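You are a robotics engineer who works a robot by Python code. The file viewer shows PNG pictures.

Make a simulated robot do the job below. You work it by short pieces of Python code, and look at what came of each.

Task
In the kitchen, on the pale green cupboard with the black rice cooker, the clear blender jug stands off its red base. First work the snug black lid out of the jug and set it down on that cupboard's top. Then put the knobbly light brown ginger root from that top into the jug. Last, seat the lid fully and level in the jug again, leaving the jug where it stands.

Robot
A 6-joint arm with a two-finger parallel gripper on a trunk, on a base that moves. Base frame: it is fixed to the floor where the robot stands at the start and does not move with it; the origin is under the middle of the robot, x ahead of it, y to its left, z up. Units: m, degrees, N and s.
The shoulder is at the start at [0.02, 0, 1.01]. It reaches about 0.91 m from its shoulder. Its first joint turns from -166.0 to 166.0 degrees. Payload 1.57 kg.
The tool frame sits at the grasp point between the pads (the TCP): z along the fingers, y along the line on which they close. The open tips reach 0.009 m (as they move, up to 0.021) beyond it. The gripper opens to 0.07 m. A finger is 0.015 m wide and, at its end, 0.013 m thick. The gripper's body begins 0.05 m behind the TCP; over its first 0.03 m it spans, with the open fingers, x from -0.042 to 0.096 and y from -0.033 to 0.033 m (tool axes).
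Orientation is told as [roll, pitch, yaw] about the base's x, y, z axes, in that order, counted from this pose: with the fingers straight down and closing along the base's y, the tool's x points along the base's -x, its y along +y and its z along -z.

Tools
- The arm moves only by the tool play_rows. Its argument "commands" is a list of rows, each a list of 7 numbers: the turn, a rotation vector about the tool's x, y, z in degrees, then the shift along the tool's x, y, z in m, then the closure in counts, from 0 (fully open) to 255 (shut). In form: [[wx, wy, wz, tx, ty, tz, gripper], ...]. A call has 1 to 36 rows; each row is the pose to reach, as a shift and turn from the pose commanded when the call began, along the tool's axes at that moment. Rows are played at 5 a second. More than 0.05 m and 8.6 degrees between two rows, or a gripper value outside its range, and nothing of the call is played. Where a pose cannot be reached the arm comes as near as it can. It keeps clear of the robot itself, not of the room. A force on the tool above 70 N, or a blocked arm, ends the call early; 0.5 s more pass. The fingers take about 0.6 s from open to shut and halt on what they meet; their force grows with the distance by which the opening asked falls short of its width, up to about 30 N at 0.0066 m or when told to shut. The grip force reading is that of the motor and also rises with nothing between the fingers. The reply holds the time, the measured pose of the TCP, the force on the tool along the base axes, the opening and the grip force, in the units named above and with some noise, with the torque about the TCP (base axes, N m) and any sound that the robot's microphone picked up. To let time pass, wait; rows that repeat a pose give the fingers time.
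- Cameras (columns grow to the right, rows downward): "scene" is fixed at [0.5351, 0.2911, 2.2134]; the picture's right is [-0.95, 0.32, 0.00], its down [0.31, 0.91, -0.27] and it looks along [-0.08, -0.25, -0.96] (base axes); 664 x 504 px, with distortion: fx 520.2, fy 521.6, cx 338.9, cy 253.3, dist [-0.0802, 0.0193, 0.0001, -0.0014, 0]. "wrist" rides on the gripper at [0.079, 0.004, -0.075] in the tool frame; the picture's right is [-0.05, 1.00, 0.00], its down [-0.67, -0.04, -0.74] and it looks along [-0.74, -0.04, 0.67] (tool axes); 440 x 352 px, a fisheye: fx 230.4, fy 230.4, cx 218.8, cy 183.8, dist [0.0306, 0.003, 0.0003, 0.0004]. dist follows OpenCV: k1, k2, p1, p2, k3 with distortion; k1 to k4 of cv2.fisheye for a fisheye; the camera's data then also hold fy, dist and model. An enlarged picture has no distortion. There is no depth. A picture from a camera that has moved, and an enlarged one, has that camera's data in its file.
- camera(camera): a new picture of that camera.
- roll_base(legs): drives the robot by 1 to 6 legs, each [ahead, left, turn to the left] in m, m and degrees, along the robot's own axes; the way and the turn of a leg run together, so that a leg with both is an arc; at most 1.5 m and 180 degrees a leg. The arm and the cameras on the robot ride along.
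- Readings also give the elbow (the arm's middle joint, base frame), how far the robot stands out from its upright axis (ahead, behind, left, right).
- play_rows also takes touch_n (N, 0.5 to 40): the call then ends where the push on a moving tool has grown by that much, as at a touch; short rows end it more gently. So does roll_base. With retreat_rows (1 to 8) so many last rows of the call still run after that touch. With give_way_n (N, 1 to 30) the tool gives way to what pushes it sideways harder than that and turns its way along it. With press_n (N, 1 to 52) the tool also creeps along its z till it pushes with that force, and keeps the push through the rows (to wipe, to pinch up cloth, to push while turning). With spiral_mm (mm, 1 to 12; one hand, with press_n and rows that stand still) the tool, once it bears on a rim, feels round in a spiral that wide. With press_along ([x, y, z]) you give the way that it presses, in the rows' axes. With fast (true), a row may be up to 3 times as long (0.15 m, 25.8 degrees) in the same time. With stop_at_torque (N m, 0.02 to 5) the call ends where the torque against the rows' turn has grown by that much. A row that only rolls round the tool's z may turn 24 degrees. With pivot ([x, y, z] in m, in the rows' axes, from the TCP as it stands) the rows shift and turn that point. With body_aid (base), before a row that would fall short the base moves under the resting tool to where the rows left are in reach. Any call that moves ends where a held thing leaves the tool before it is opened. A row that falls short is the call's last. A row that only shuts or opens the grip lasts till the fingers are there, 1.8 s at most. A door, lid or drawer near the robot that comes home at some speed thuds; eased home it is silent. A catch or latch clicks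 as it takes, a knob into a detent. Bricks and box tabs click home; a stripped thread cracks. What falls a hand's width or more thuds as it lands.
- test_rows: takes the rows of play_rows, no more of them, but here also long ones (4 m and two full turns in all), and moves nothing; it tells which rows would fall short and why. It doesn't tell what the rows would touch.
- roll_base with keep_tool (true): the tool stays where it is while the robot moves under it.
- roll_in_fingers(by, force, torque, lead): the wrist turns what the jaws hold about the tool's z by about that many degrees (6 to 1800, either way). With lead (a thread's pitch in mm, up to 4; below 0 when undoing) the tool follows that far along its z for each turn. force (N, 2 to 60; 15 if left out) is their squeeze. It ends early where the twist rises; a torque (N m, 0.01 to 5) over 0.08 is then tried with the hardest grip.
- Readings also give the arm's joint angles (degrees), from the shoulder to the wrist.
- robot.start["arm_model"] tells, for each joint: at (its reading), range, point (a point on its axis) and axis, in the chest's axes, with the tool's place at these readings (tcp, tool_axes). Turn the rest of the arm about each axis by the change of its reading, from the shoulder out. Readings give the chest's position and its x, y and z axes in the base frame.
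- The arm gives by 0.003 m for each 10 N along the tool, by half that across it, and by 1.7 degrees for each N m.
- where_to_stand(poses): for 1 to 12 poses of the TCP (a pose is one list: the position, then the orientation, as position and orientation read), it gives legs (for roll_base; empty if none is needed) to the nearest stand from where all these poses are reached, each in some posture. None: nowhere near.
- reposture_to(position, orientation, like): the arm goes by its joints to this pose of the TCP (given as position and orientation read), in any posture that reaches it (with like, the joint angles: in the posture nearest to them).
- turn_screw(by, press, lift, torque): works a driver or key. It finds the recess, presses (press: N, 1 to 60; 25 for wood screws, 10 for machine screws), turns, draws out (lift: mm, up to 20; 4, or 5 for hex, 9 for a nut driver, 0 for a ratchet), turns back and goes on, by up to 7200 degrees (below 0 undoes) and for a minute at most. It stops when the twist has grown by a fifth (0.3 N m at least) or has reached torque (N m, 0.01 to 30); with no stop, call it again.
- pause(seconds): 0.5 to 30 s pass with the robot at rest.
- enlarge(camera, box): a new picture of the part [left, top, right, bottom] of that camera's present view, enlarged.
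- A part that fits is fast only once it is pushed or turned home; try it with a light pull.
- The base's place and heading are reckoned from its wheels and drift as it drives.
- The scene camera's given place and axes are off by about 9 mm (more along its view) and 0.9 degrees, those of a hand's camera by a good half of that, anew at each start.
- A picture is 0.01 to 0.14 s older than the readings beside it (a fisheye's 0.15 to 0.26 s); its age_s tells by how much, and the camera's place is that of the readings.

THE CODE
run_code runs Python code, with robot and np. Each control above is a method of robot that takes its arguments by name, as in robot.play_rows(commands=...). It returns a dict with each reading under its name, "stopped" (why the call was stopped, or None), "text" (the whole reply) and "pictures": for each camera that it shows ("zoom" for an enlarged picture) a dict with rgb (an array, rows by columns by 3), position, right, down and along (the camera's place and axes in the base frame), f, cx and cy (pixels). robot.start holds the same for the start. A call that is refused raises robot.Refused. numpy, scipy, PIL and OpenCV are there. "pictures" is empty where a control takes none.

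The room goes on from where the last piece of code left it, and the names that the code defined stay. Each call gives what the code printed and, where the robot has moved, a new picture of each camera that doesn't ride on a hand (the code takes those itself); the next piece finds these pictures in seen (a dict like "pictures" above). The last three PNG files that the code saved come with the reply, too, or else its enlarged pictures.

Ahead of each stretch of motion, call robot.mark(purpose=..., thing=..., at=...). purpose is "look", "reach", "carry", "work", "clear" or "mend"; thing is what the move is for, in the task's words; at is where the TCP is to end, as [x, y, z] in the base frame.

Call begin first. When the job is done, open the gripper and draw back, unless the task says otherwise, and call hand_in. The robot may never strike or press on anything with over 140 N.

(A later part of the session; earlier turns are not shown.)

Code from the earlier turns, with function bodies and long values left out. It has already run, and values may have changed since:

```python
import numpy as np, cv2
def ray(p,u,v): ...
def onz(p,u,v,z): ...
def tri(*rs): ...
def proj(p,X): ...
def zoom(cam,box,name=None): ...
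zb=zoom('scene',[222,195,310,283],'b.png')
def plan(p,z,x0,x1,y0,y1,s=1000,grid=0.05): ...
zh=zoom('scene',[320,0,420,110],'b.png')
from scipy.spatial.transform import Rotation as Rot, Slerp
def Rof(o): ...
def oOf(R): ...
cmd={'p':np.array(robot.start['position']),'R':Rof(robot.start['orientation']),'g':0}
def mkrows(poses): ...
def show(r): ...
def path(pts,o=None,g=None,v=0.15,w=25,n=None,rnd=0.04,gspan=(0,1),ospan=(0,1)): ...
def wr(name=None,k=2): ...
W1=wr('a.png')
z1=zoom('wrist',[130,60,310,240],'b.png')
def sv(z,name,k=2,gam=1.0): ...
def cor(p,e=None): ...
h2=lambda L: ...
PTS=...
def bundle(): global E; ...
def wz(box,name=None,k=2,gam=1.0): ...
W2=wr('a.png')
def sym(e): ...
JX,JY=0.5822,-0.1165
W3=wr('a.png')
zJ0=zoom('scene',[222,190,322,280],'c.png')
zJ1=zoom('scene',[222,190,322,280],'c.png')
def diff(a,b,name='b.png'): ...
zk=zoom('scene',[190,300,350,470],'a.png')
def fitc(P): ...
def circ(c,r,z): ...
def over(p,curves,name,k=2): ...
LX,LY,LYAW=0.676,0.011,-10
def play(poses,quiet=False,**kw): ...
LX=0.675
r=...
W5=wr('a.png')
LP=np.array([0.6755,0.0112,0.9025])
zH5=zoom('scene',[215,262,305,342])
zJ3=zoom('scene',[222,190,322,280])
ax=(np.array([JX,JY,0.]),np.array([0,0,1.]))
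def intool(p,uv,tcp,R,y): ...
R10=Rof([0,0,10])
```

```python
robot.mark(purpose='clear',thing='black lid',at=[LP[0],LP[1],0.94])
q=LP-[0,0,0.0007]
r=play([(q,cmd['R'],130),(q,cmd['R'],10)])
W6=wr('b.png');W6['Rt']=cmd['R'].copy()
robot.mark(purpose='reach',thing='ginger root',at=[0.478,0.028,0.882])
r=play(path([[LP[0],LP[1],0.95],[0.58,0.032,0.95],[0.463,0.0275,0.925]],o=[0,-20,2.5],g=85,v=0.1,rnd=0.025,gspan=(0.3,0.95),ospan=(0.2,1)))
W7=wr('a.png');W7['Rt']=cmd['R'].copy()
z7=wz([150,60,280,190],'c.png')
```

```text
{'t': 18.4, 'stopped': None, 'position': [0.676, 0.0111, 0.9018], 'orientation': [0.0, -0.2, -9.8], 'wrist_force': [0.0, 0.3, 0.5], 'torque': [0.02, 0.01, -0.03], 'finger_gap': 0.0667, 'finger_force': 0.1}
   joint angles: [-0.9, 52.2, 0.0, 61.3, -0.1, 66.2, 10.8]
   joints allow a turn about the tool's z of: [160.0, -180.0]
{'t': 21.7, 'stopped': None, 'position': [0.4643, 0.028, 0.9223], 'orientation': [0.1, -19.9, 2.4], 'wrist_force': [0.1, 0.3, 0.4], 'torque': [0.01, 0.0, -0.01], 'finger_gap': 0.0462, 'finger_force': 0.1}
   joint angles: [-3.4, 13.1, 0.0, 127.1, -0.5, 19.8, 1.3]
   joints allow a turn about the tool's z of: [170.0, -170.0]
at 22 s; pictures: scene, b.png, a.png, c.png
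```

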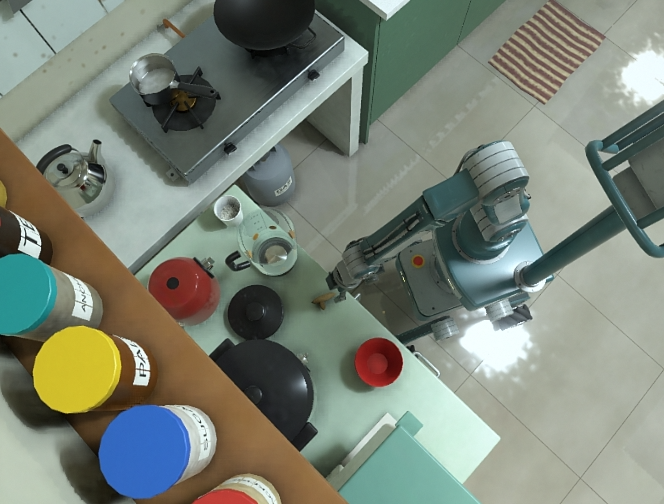

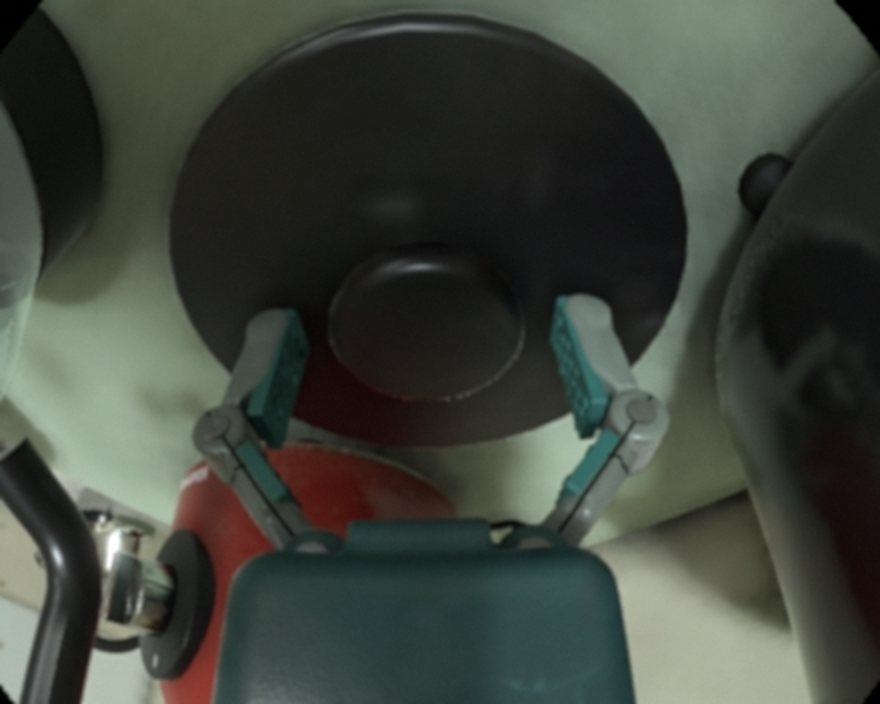

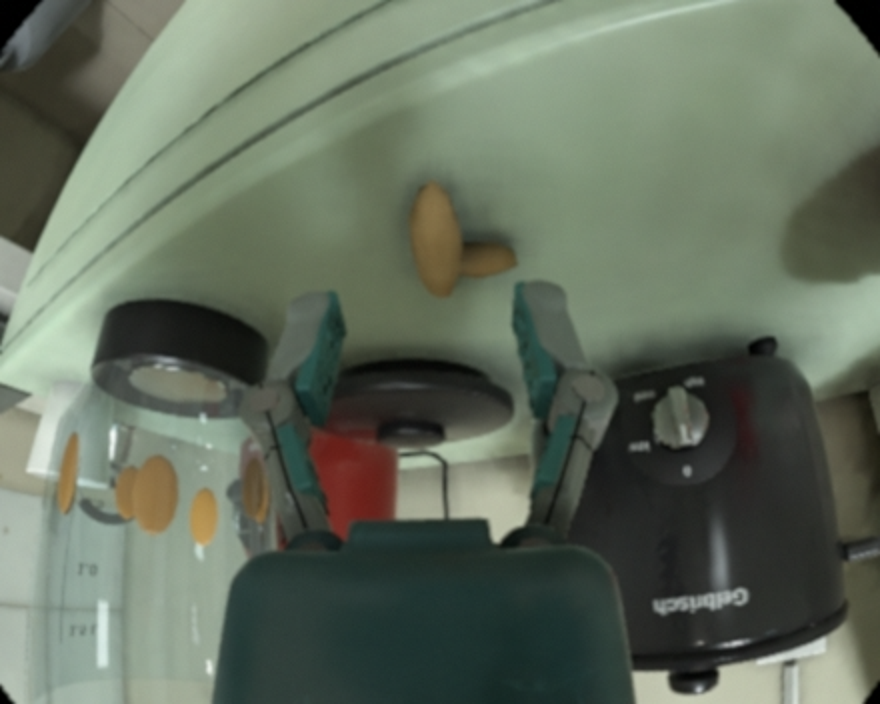

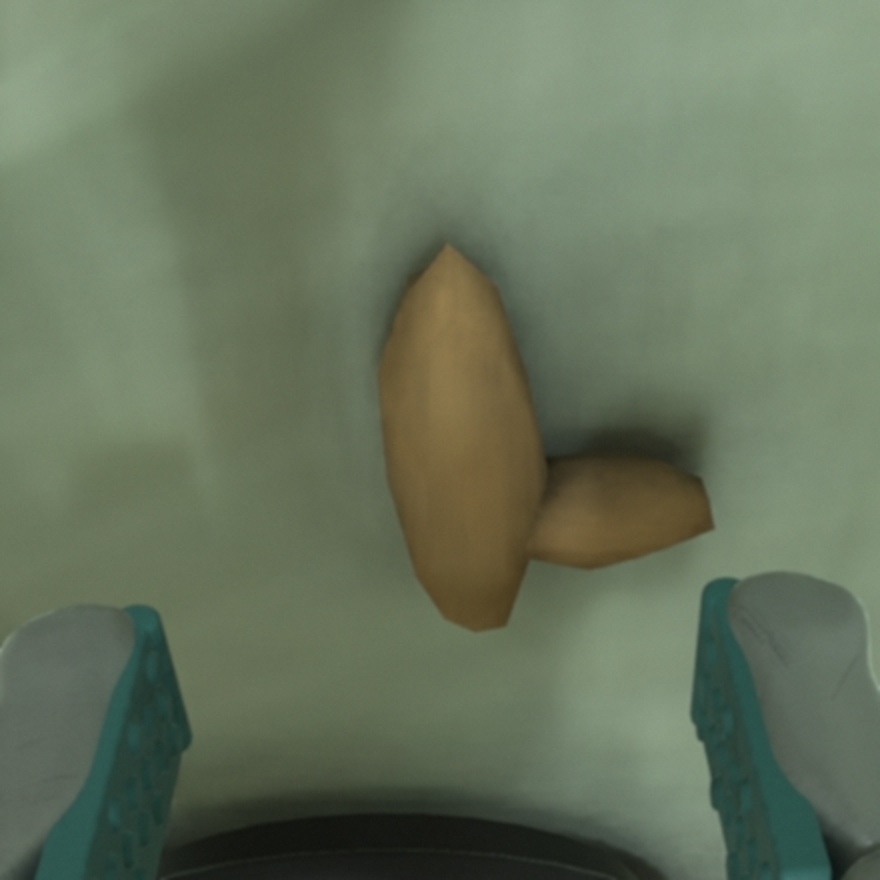

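```python
PTS['A'].append((z7,223.7,121));PTS['C'].append((z7,357,264))
PTS['floor']=[(zJ3,353,368),(z1,243,122)]
PTS['ck']=[(zk,287,279),(W2,428,236),(W1,394,246.5)]
G=bundle()
a,b=[onz(cor(z7),*uv,G['A'][2]) for uv in h2([(383,450),(545,450)])];print(a,b,np.linalg.norm(a-b))
print('side knob near edge',onz(cor(z7),305,228,0.861))
z7b=wz([30,120,270,260],'a.png',3,0.7)
print(z7['position'],np.array(z7['position'])-cmd['R']@[0.079,0.004,-0.075],cmd['p'])
```

```text
cost 10.40041146649312 E [ 0.0022 -0.0051  0.0073] [-0.23 -0.09 -0.31] [ 0.0005  0.0019 -0.0003] [-0.74  0.15 -0.15]
A [0.4609 0.0291 0.8678] [0.003  0.0008 0.0025]
B [0.5308 0.0318 0.868 ] [0.0029 0.001  0.0033]
C [0.506  0.0615 0.868 ] [0.003  0.0009 0.0026]
cup [ 0.6629 -0.2686  0.9318] [0.0033 0.0016 0.0039]
hub [ 0.8318 -0.0943  1.0084] [0.003  0.0014 0.0034]
floor [ 0.5817 -0.1165  0.8836] [0.0031 0.0013 0.0044]
ck [0.7077 0.2225 1.0951] [0.0026 0.0016 0.003 ]
lid [ 0.5823 -0.1162  1.0734  0.0732] [0.0027 0.0007 0.0028 0.0005]
knob [ 0.5819 -0.1162  1.0874  0.0249] [0.0027 0.0007 0.0029 0.0004]
[0.49065684 0.021921   0.8677705 ] [0.49137891 0.04035341 0.8677705 ] 0.018446548409568494
side knob near edge [0.50167684 0.04929605 0.861     ]
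[0.3627 0.0266 0.968 ] [0.46266663 0.02696083 0.92454264] [0.463  0.0275 0.925 ]
at 22 s; pictures: a.png
```

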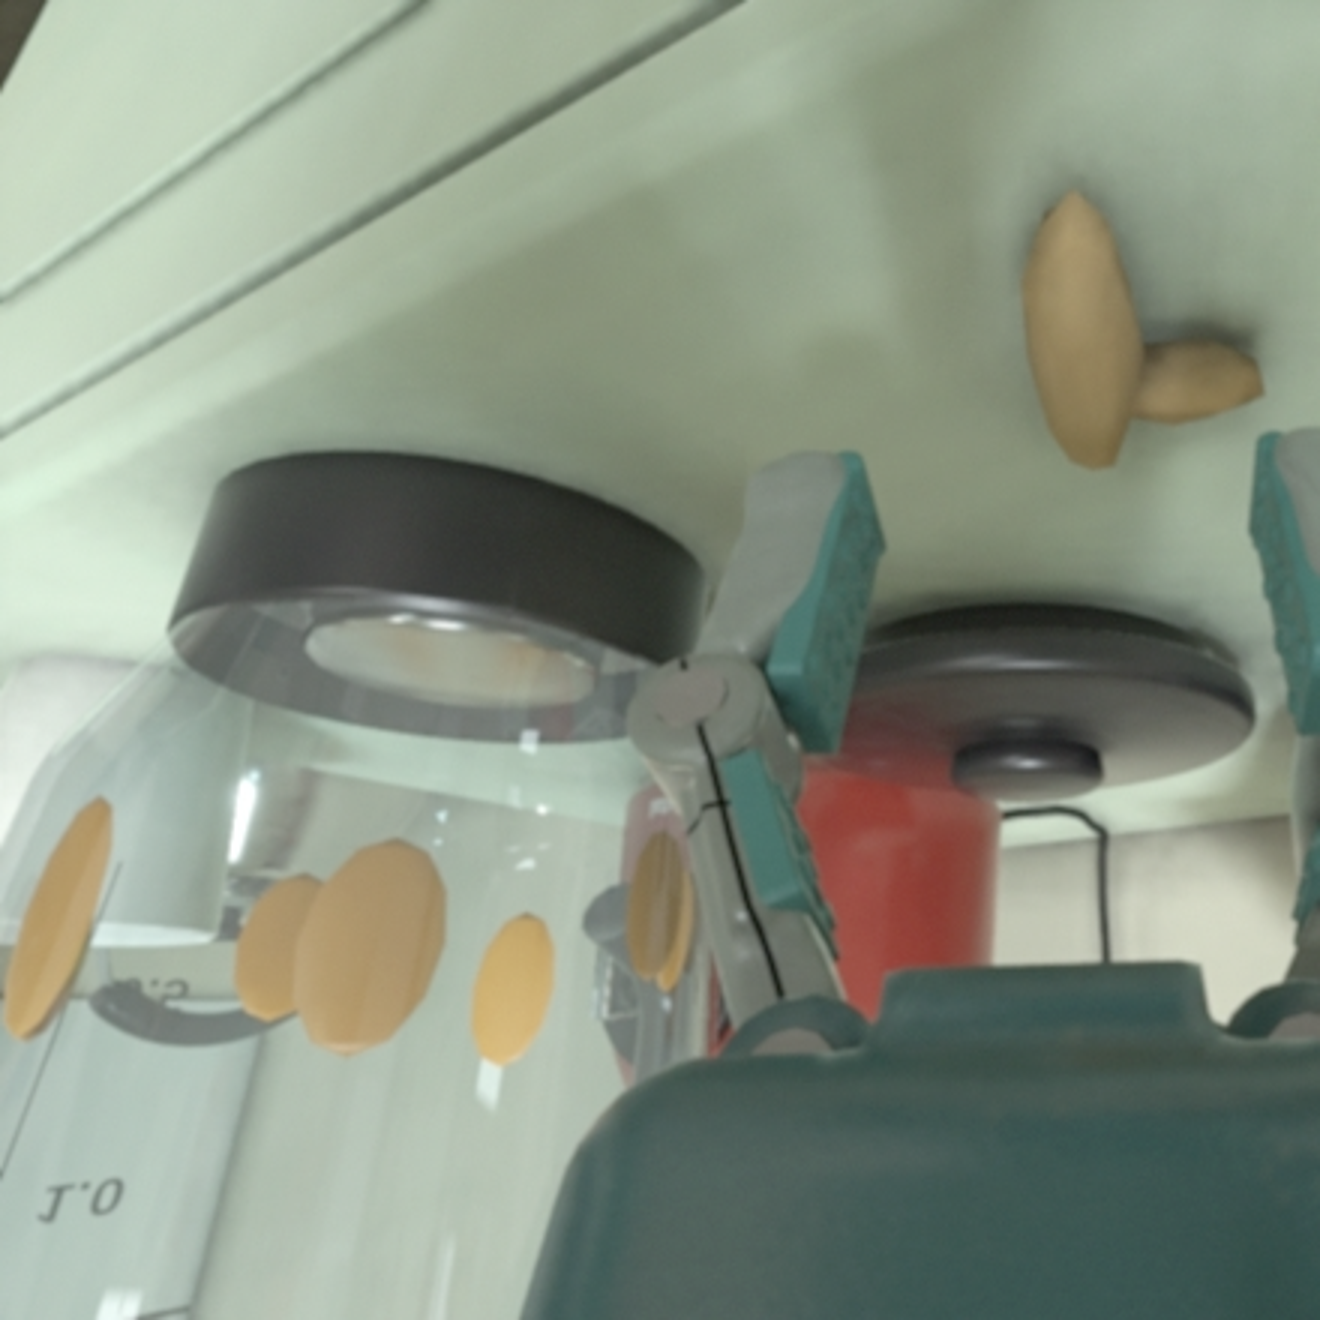

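```python
robot.mark(purpose='reach',thing='ginger root',at=[0.479,0.030,0.8835])
ps=path([[0.479,0.030,0.8835]],n=6,g=110)
ps+=[(ps[-1][0],ps[-1][1],209)]
r=play(ps)
W8=wr('a.png');W8['Rt']=cmd['R'].copy()
z8=wz([150,100,280,230],'c.png')
```

```text
{'t': 24.0, 'stopped': None, 'position': [0.4783, 0.0306, 0.8823], 'orientation': [0.3, -20.1, 2.7], 'wrist_force': [0.1, -1.0, 0.1], 'torque': [-0.01, 0.01, 0.0], 'finger_gap': 0.0176, 'finger_force': 16.6}
   joint angles: [-3.6, 19.9, 0.0, 125.7, -0.1, 14.2, 1.0]
   joints allow a turn about the tool's z of: [170.0, -170.0]
at 24 s; pictures: scene, a.png, c.png
```

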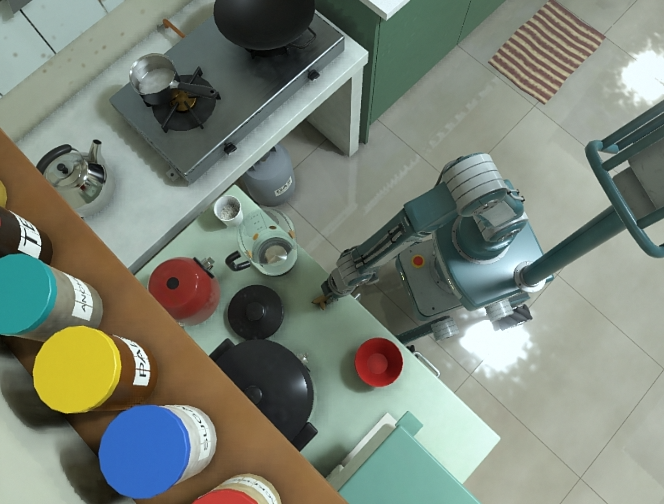

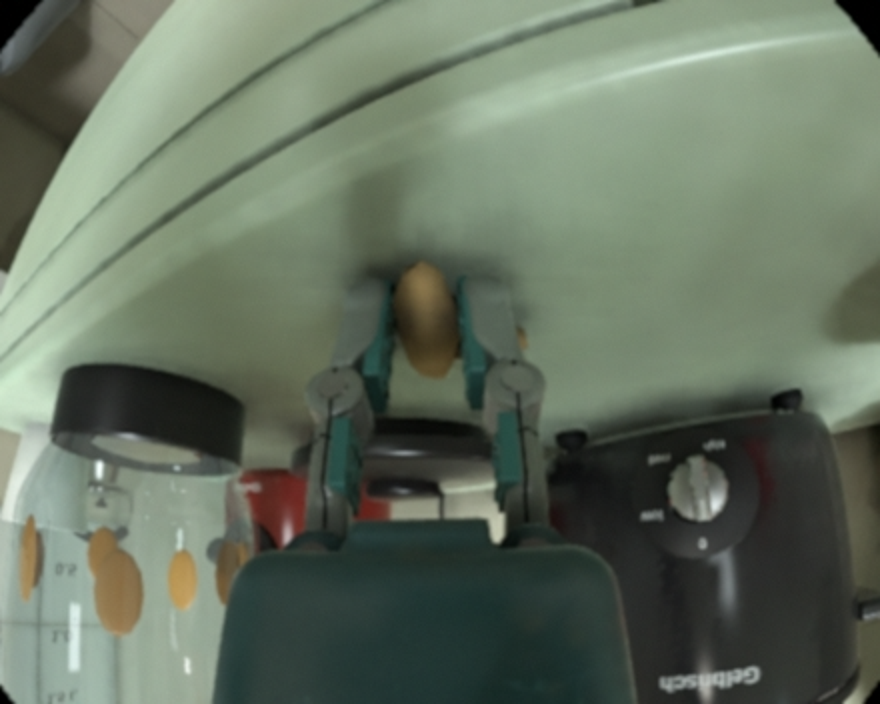

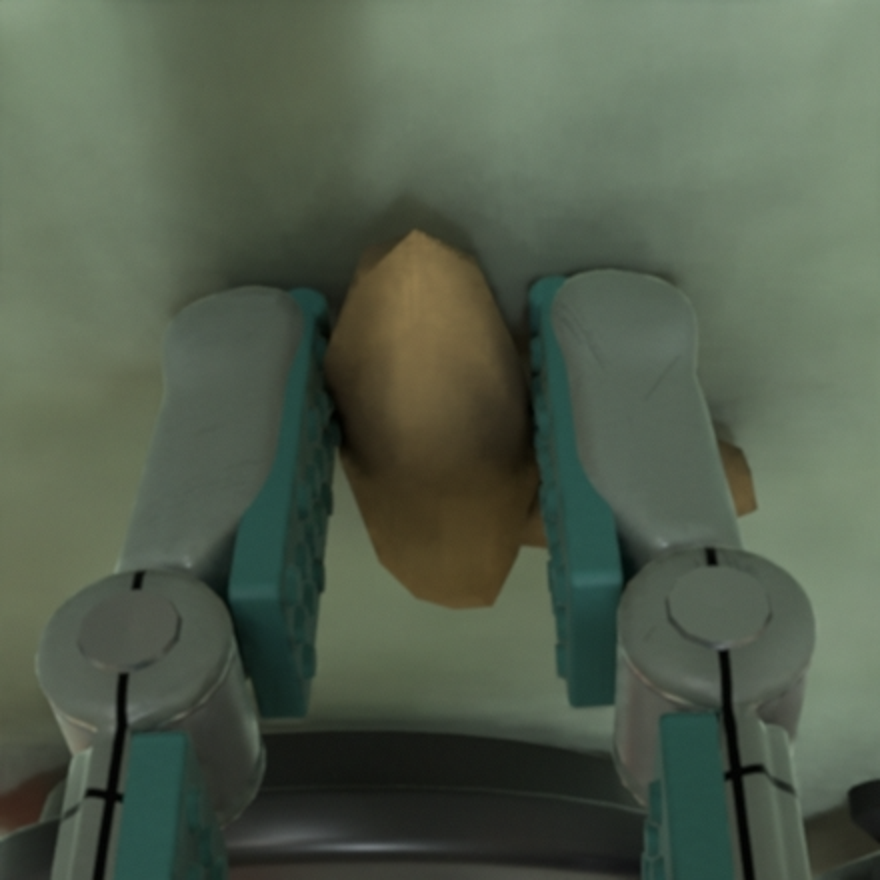

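```python
GX,GY=JX-0.017,JY+0.001
robot.mark(purpose='carry',thing='ginger root',at=[GX,GY,0.995])
r=play(path([[0.485,0.025,1.14],[GX,GY,1.145],[GX,GY,1.10]],o=[0,8,-3],v=0.14,rnd=0.05,ospan=(0.08,0.8)))
W9=wr('a.png');W9['Rt']=cmd['R'].copy()
over(W9,[(circ((JX,JY),0.0695,1.064),(255,255,0))],'b.png')
zL=zoom('scene',[190,150,350,310],'c.png')
```

```text
{'t': 27.6, 'stopped': None, 'position': [0.5658, -0.1172, 1.0998], 'orientation': [0.2, 7.7, -3.0], 'wrist_force': [0.4, 0.4, -0.2], 'torque': [0.0, 0.0, -0.01], 'finger_gap': 0.0176, 'finger_force': 15.9}
   joint angles: [11.8, 31.5, 0.0, 66.0, -1.0, 90.2, -8.8]
   joints allow a turn about the tool's z of: [180.0, -160.0]
at 28 s; pictures: scene, a.png, b.png, c.png
```

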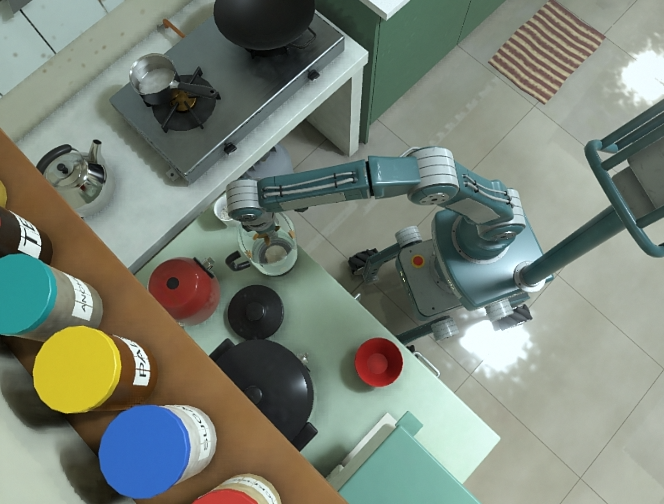

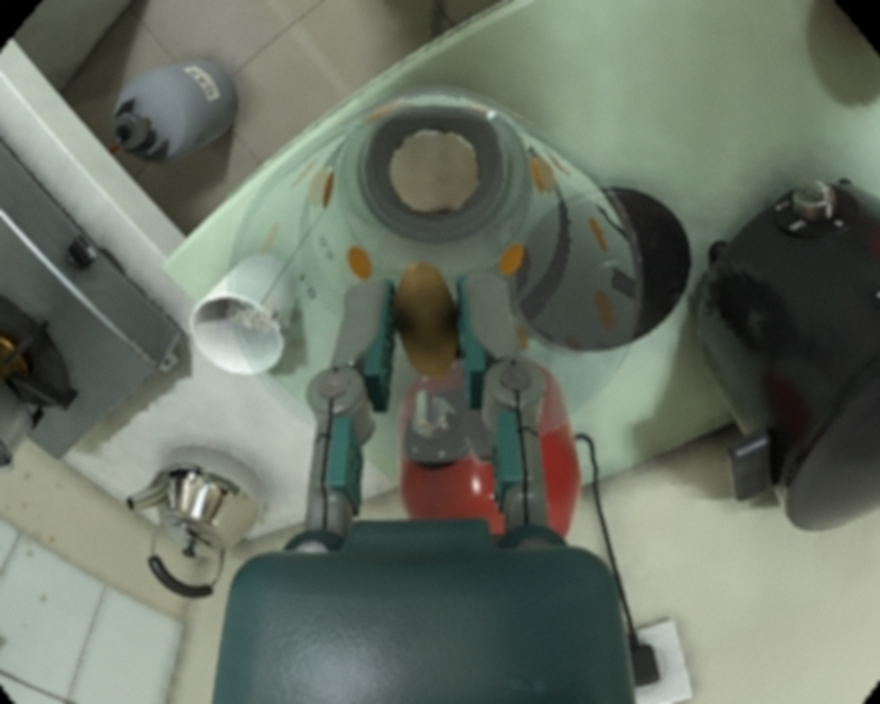

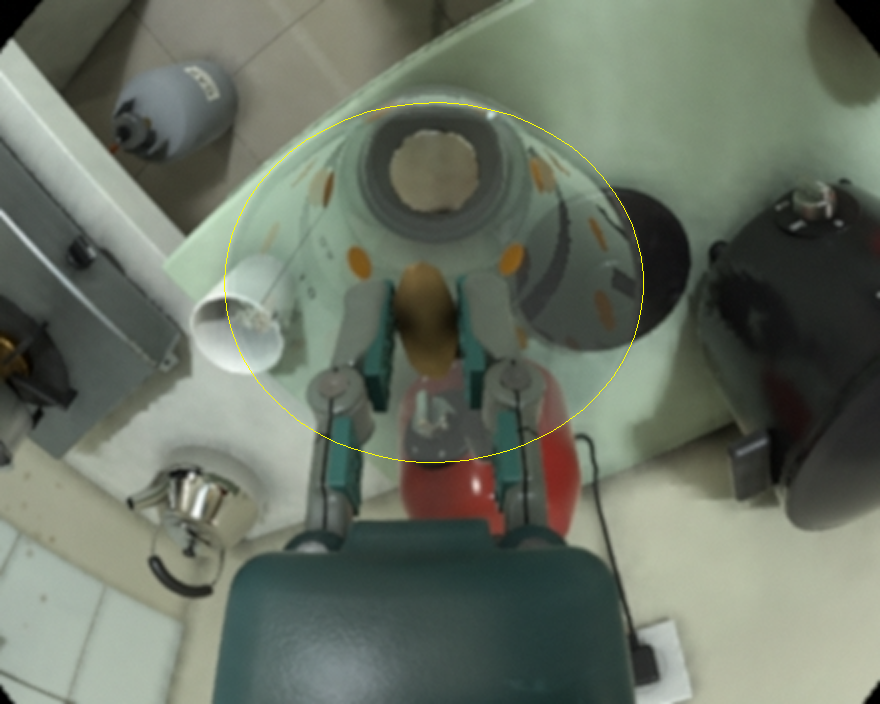

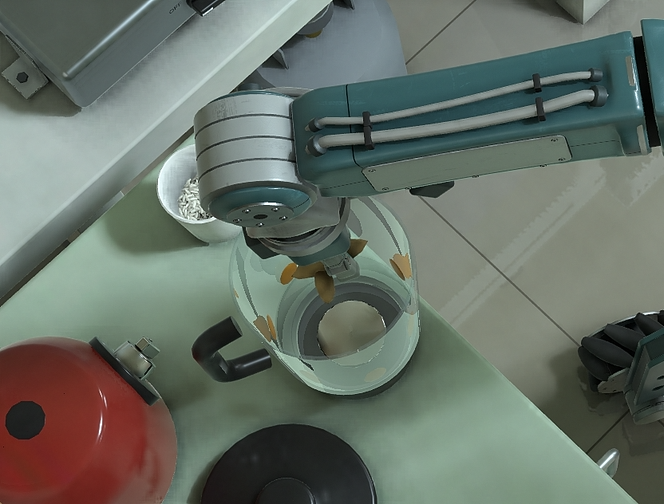

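```python
robot.mark(purpose='carry',thing='ginger root',at=[GX,GY,0.992])
r=play(path([[GX,GY,1.016]],v=0.08))
if not r['stopped'] and np.linalg.norm(r['wrist_force'])<2:
    r=play([(np.array([GX,GY,h]),cmd['R'],209) for h in np.linspace(1.012,0.992,6)],touch_n=2)
W10=wr('a.png');W10['Rt']=cmd['R'].copy()
zJ4=zoom('scene',[222,190,322,280]);diff(zJ3,zJ4,'c.png')
```

```text
{'t': 29.4, 'stopped': None, 'position': [0.5654, -0.1167, 1.0146], 'orientation': [0.1, 7.7, -3.0], 'wrist_force': [0.0, -0.1, 0.0], 'torque': [-0.02, -0.01, 0.02], 'finger_gap': 0.0176, 'finger_force': 16.2}
   joint angles: [11.8, 33.7, 0.0, 76.1, -1.0, 77.9, -8.5]
   joints allow a turn about the tool's z of: [180.0, -160.0]
{'t': 31.1, 'stopped': None, 'position': [0.5654, -0.1158, 0.9911], 'orientation': [0.2, 7.7, -3.0], 'wrist_force': [-0.2, -0.5, -0.2], 'torque': [0.02, -0.02, -0.02], 'finger_gap': 0.0176, 'finger_force': 15.4}
   joint angles: [11.7, 34.8, 0.0, 78.1, -1.0, 74.8, -8.3]
   joints allow a turn about the tool's z of: [180.0, -160.0]
at 31 s; pictures: scene, a.png, c.png
```

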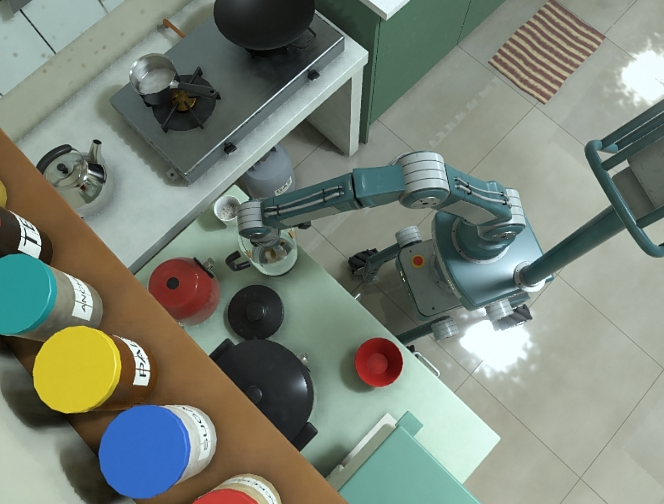

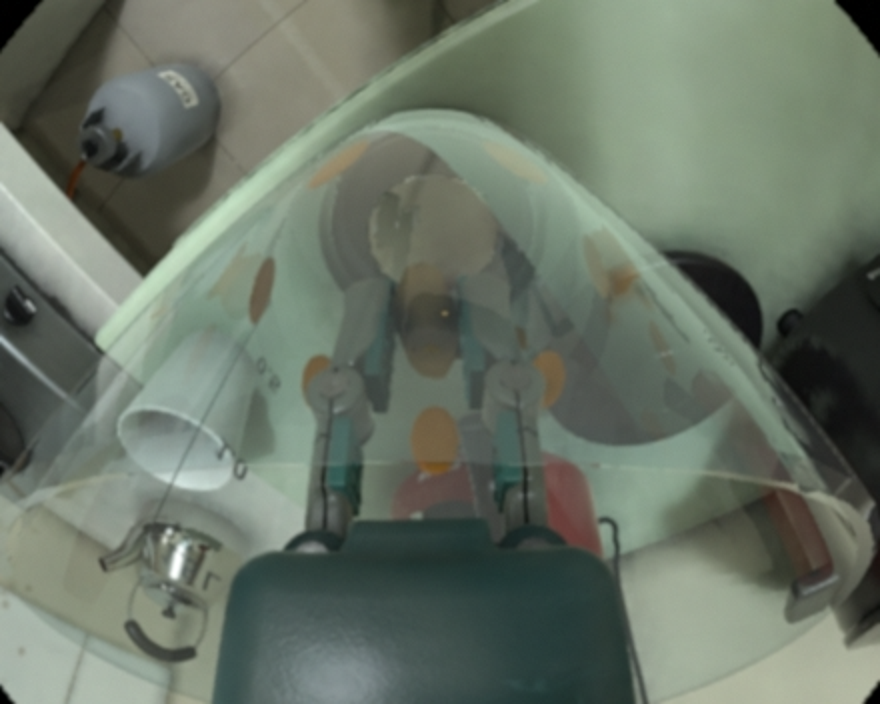

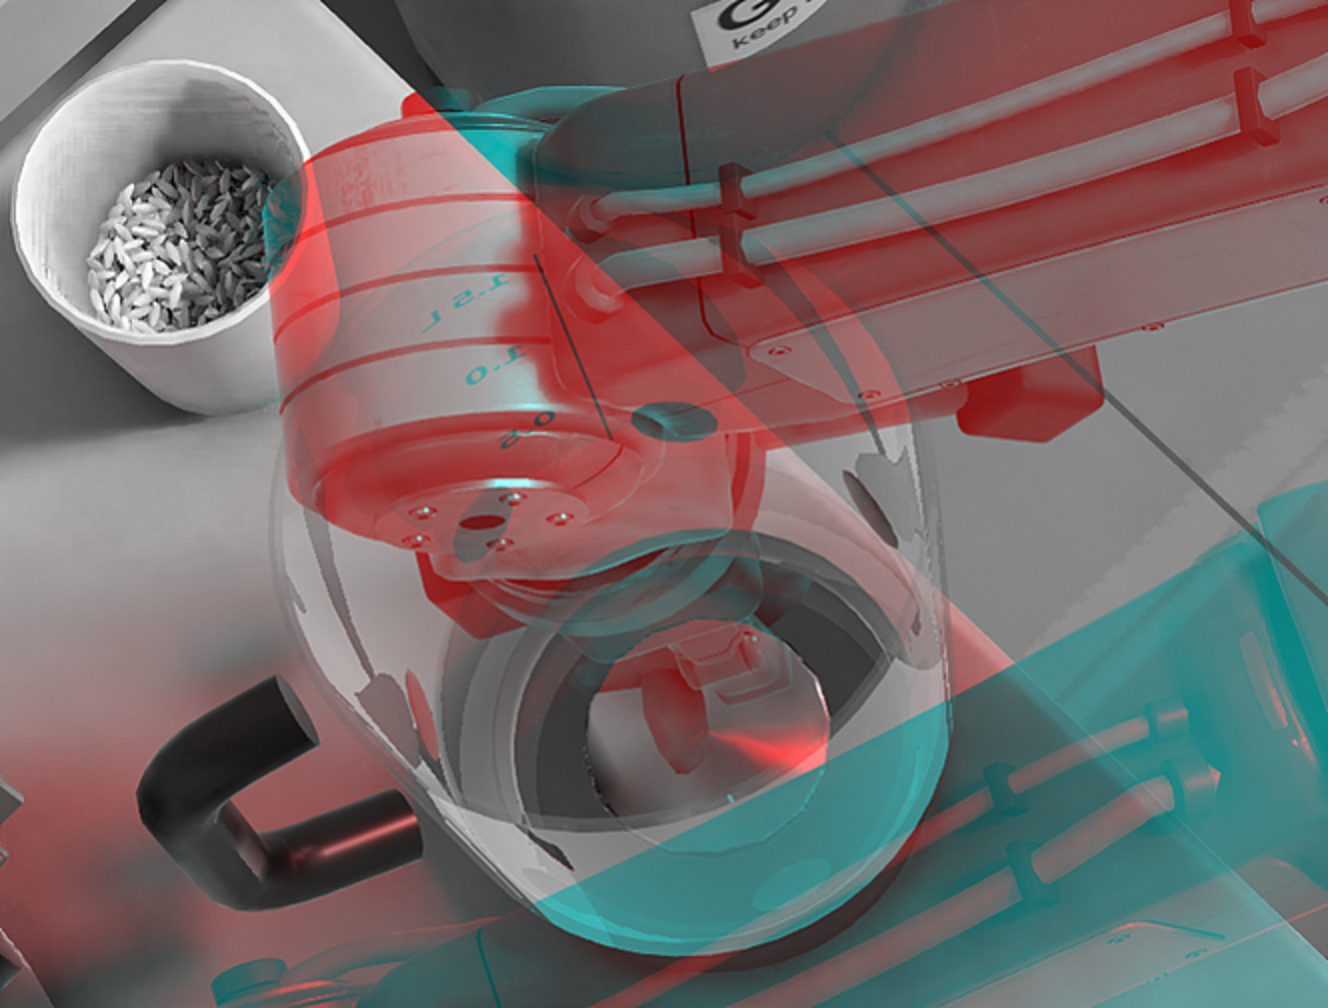

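```python
robot.mark(purpose='clear',thing='ginger root',at=[GX,GY,1.115])
r=play([(cmd['p'],cmd['R'],175),(cmd['p'],cmd['R'],125)])
W11=wr('a.png');W11['Rt']=cmd['R'].copy()
zJ5=zoom('scene',[222,190,322,280],'c.png')
```

```text
{'t': 32.1, 'stopped': None, 'position': [0.565, -0.115, 0.9896], 'orientation': [0.1, 8.0, -3.1], 'wrist_force': [0.3, 0.0, 0.0], 'torque': [-0.02, 0.02, 0.01], 'finger_gap': 0.0351, 'finger_force': 0.1}
   mean force: [-0.16, 0.06, -0.16]
   joint angles: [11.7, 34.8, 0.0, 78.2, -1.1, 74.8, -8.3]
   joints allow a turn about the tool's z of: [180.0, -160.0]
at 32 s; pictures: scene, a.png, c.png
```

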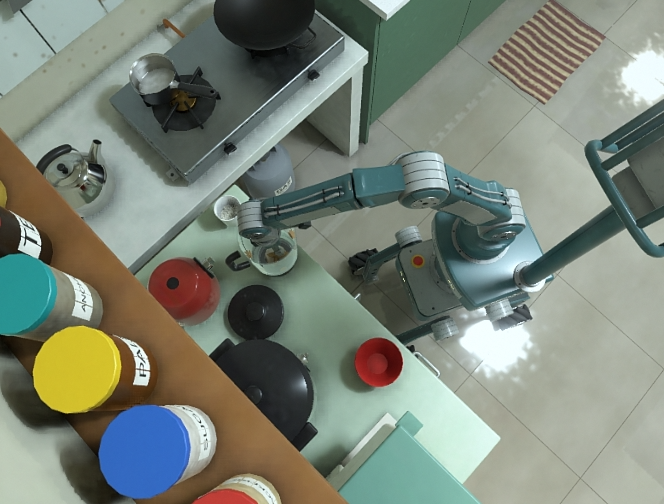

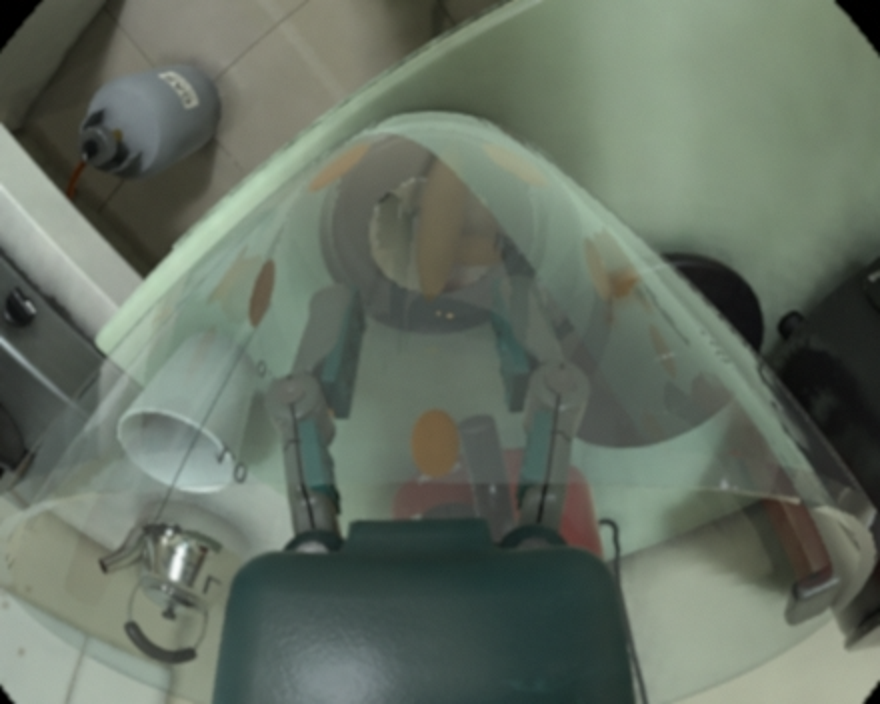

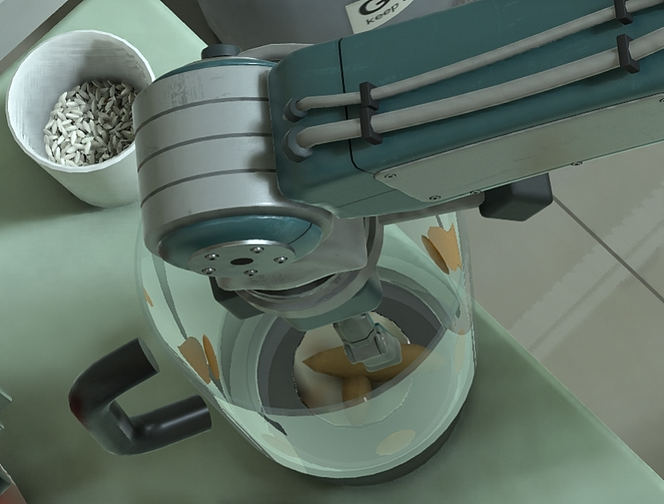

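```python
robot.mark(purpose='reach',thing='black lid',at=[float(LP[0]),float(LP[1]),0.902])
r=play(path([[GX,GY,1.118],[LP[0]-0.002,LP[1],1.11],[LP[0],LP[1],0.925]],o=[0,0,LYAW],g=0,v=0.125,rnd=0.03,ospan=(0.22,0.5),gspan=(0.3,0.75)))
W12=wr();W12['Rt']=cmd['R'].copy()
over(W12,[(circ(LP,0.0249,0.902-0.0055),(255,255,0)),(circ(LP,0.0732,0.902-0.0195),(255,255,0))],'a.png')
zJ6=zoom('scene',[222,190,322,280],'c.png')
```

```text
{'t': 36.3, 'stopped': None, 'position': [0.6759, 0.0109, 0.924], 'orientation': [0.1, -0.3, -9.8], 'wrist_force': [0.5, -0.8, -0.3], 'torque': [0.01, -0.02, 0.01], 'finger_gap': 0.0696, 'finger_force': 0.1}
   joint angles: [-0.9, 50.8, 0.0, 60.0, 0.1, 68.8, 10.6]
   joints allow a turn about the tool's z of: [160.0, -180.0]
at 36 s; pictures: scene, a.png, c.png
```

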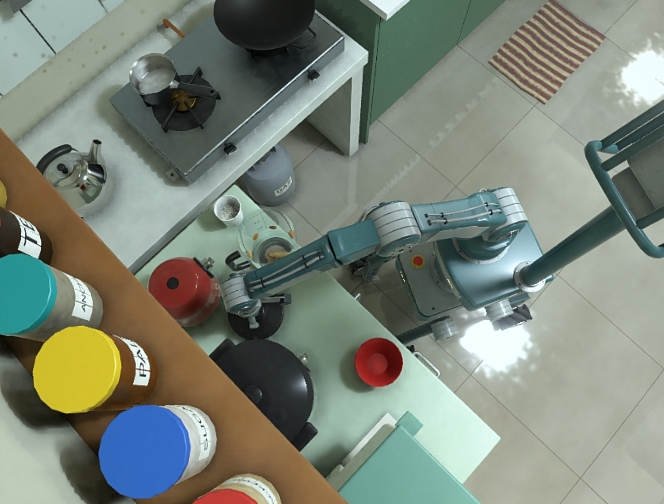

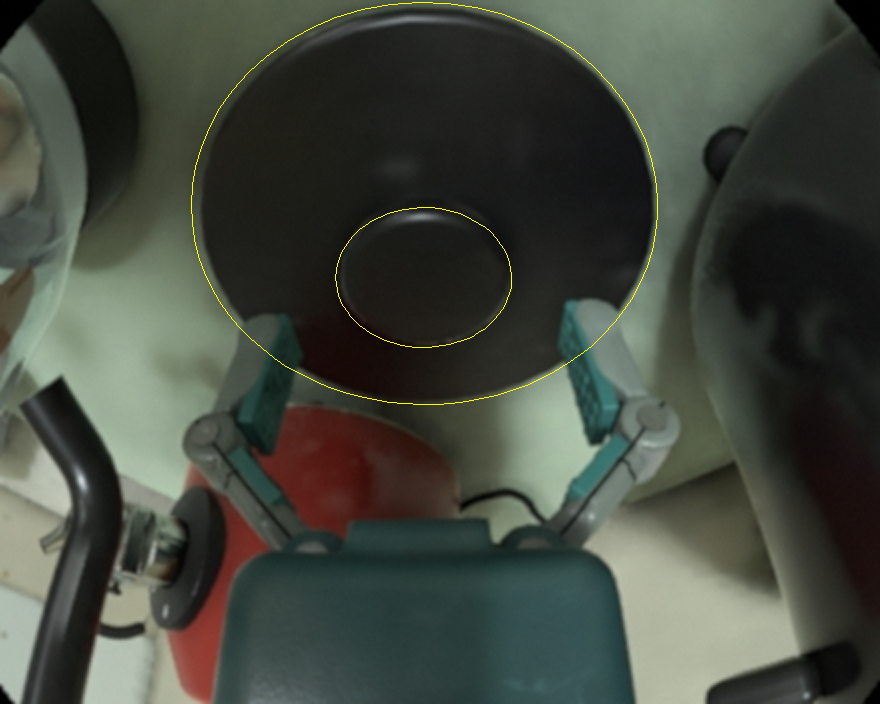

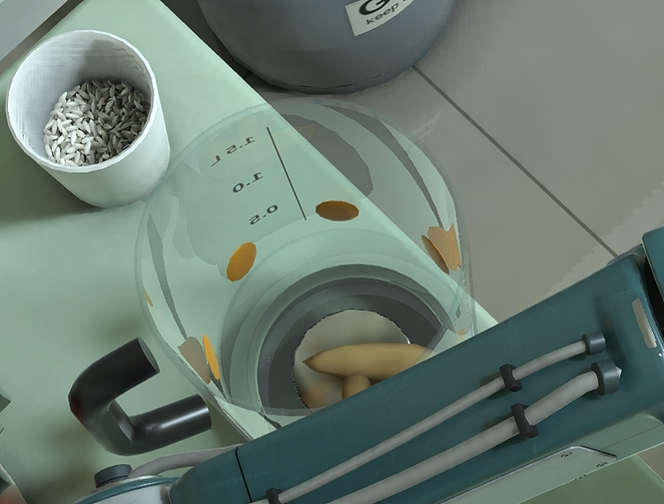

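```python
robot.mark(purpose='reach',thing='black lid',at=[float(LP[0]),float(LP[1]),0.902])
ps=path([[LP[0],LP[1],0.9022]],n=4);ps+=[(ps[-1][0],ps[-1][1],130)]
r=play(ps)
if not r['stopped'] and 0.049<r['finger_gap']<0.054:
    robot.mark(purpose='carry',thing='black lid',at=[JX,JY,1.093])
    r=play(path([[0.674,0.011,1.126],[0.645,-0.03,1.138],[JX,JY,1.138],[JX,JY,1.114]],o=[0,0,10],v=0.095,rnd=0.018,ospan=(0.5,0.92)))
W13=wr('a.png');W13['Rt']=cmd['R'].copy()
diff(W3,W13,'b.png')
zJ7=zoom('scene',[222,190,322,280]);diff(zJ1,zJ7,'c.png')
```

```text
{'t': 38.1, 'stopped': None, 'position': [0.675, 0.0124, 0.9021], 'orientation': [0.1, -0.3, -9.8], 'wrist_force': [-0.6, 0.4, 2.5], 'torque': [0.0, 0.02, 0.01], 'finger_gap': 0.0522, 'finger_force': 30.1}
   joint angles: [-0.9, 52.2, 0.0, 61.1, 0.1, 66.5, 10.8]
   joints allow a turn about the tool's z of: [160.0, -180.0]
{'t': 42.6, 'stopped': None, 'position': [0.5813, -0.1185, 1.1119], 'orientation': [-0.2, 0.0, 10.0], 'wrist_force': [-0.2, 0.6, -1.2], 'torque': [-0.01, -0.01, 0.0], 'finger_gap': 0.0522, 'finger_force': 29.8}
   joint angles: [12.0, 29.4, 0.0, 66.8, -0.1, 83.7, -22.0]
   joints allow a turn about the tool's z of: [190.0, -150.0]
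at 43 s; pictures: scene, a.png, b.png, c.png
```

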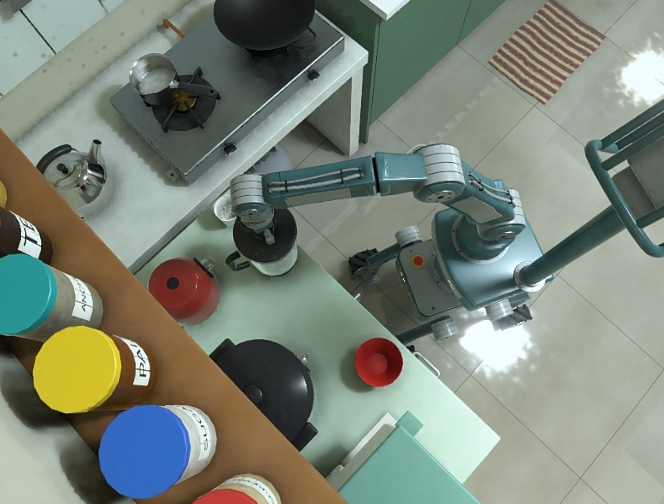

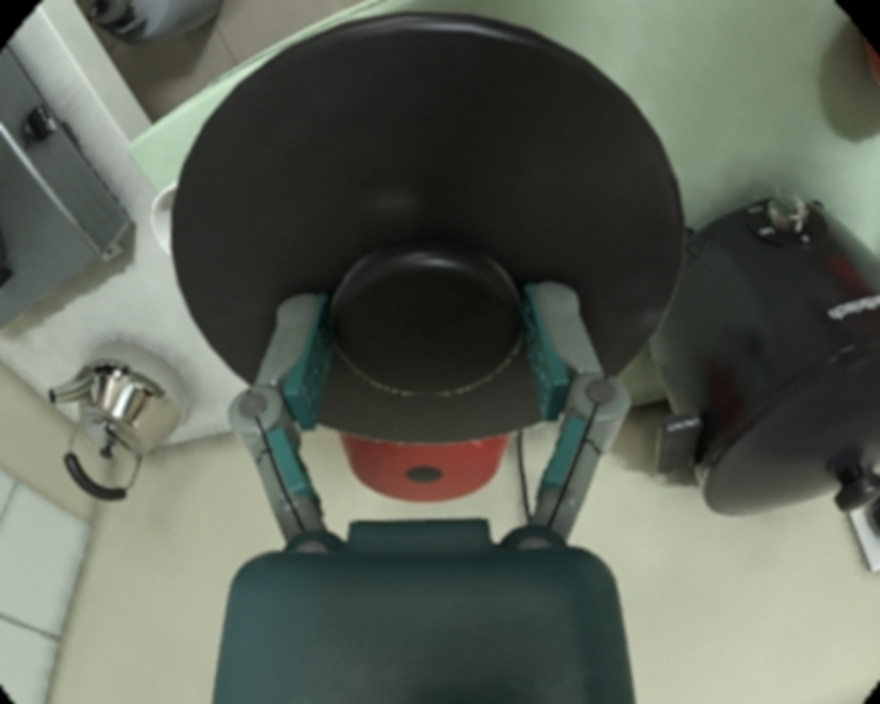

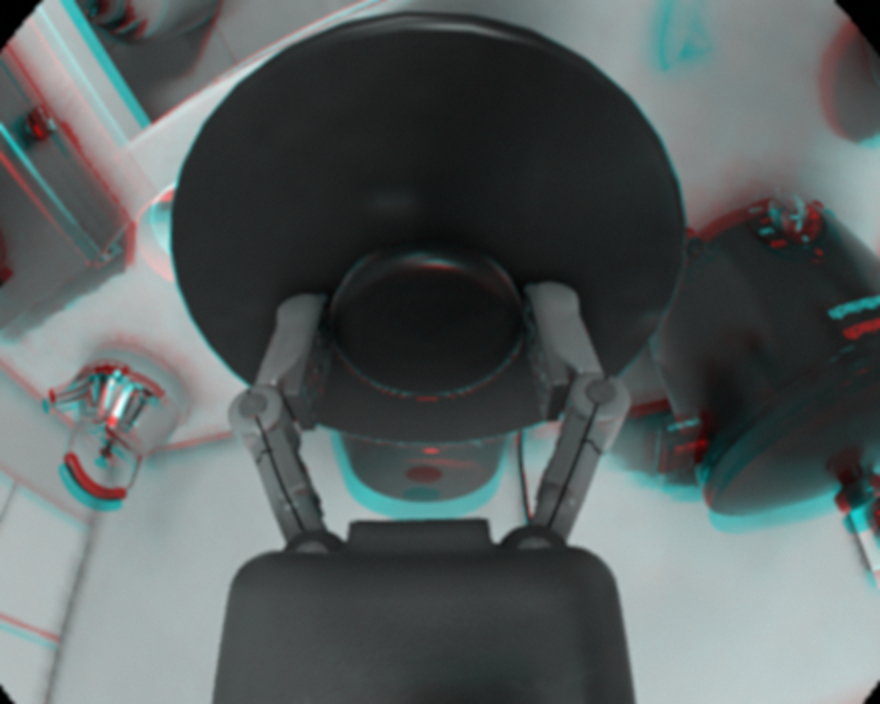

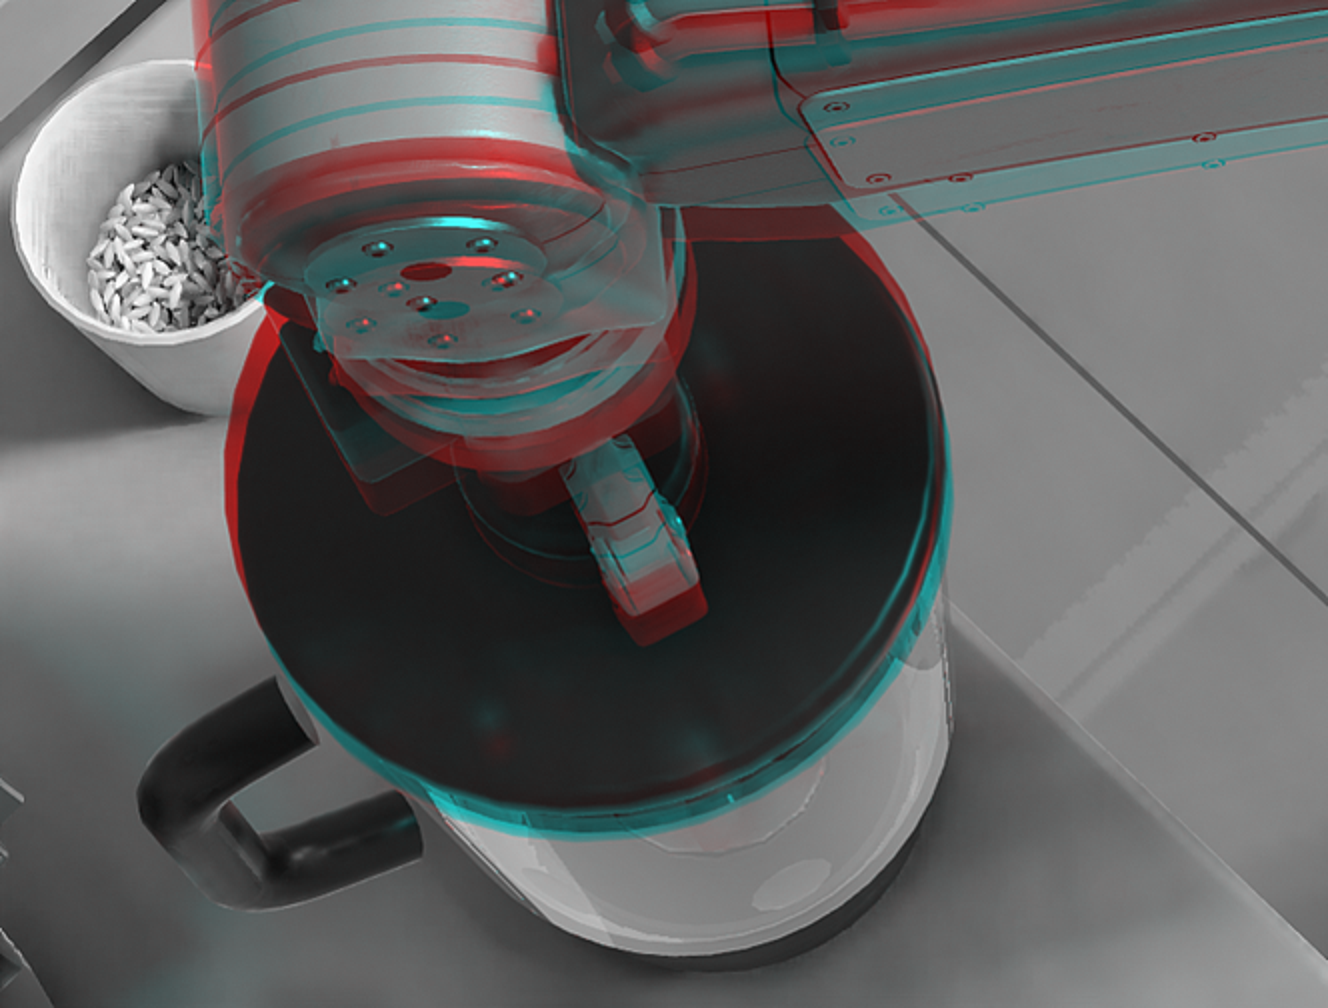

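```python
M=robot.start['arm_model']
def fk(q):
    p=np.array(M['tcp']);R=np.array(M['tool_axes']).T
    for i in reversed(range(7)):
        a=np.array(M['axis'][i])
        if not a.any(): continue
        Q=Rot.from_rotvec(a/np.linalg.norm(a)*np.radians(q[i]-M['at'][i])).as_matrix();c=np.array(M['point'][i])
        p=c+Q@(p-c);R=Q@R
    return (p+[0.0014,0.0003,1.0087]).round(4),oOf(R).round(2)
for q in([11.7,29.4,0,69.9,0,80.4,-21.7],[11.7,29.3,0,68.9,0,81.5,-21.7],[11.7,29.4,0,64.4,0,85.9,-21.7],r['joint angles']): print(fk(q))
print(r['robot x, y, heading'],r['chest position'])
def lidedge(p,zc_,angs):
    g=cv2.GaussianBlur(cv2.cvtColor(np.ascontiguousarray(p['rgb']),cv2.COLOR_RGB2GRAY).astype(np.float32),(0,0),0.8)
    P=[];rr=np.linspace(0.066,0.082,161)
    for a in np.radians(angs):
        X=np.c_[JX+rr*np.cos(a),JY+rr*np.sin(a),np.full(len(rr),zc_)]
        uv=proj(cor(p),X).astype(np.float32);v=cv2.remap(g,uv[None,:,0],uv[None,:,1],cv2.INTER_CUBIC)[0]
        P.append(X[np.argmax(np.gradient(v))])
    return fitc(P)
ANG=np.r_[np.arange(-35,-5,4),np.arange(25,205,4)]
print(lidedge(zb,1.071,ANG),lidedge(zJ0,1.071,ANG),lidedge(zJ1,1.078,ANG),lidedge(zJ7,1.0895,ANG),sep='\n')
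```

```text
(array([ 0.58  , -0.1153,  1.0957]), array([-0.13, -0.32, 10.  ]))
(array([ 0.5798, -0.1153,  1.103 ]), array([-0.13, -0.32, 10.  ]))
(array([ 0.5803, -0.1153,  1.1302]), array([-0.13, -0.32, 10.  ]))
(array([ 0.5792, -0.1185,  1.1151]), array([-0.15, -0.09, 10.01]))
[0.0016, 0.0026, 0.0] [0.0016, 0.0008, 1.0081]
(array([ 0.5825, -0.1158]), np.float64(0.0733))
(array([ 0.5818, -0.1156]), np.float64(0.0737))
(array([ 0.582 , -0.1152]), np.float64(0.0736))
(array([ 0.5817, -0.1151]), np.float64(0.0737))
at 43 s; pictures: none, as the robot has not moved
```

```python
SX,SY=JX+0.0005,JY+0.0027
robot.mark(purpose='carry',thing='black lid',at=[JX,JY,1.094])
r=play([(np.array([SX,SY,h]),cmd['R'],130) for h in(1.113,1.111,1.108,1.105,1.102)],touch_n=3)
print(fk(r['joint angles']))
zJ8=zoom('scene',[222,190,322,280]);diff(zJ1,zJ8,'c.png')
```

```text
{'t': 43.9, 'stopped': None, 'position': [0.5818, -0.1155, 1.1011], 'orientation': [-0.2, 0.0, 10.0], 'wrist_force': [0.4, -0.1, -0.7], 'torque': [0.01, 0.0, 0.04], 'finger_gap': 0.0522, 'finger_force': 30.1}
   joint angles: [11.6, 29.6, 0.0, 68.4, -0.1, 81.8, -21.6]
   joints allow a turn about the tool's z of: [190.0, -150.0]
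(array([ 0.5812, -0.1149,  1.1031]), array([-0.18, -0.19, 10.01]))
at 44 s; pictures: scene, c.png
```

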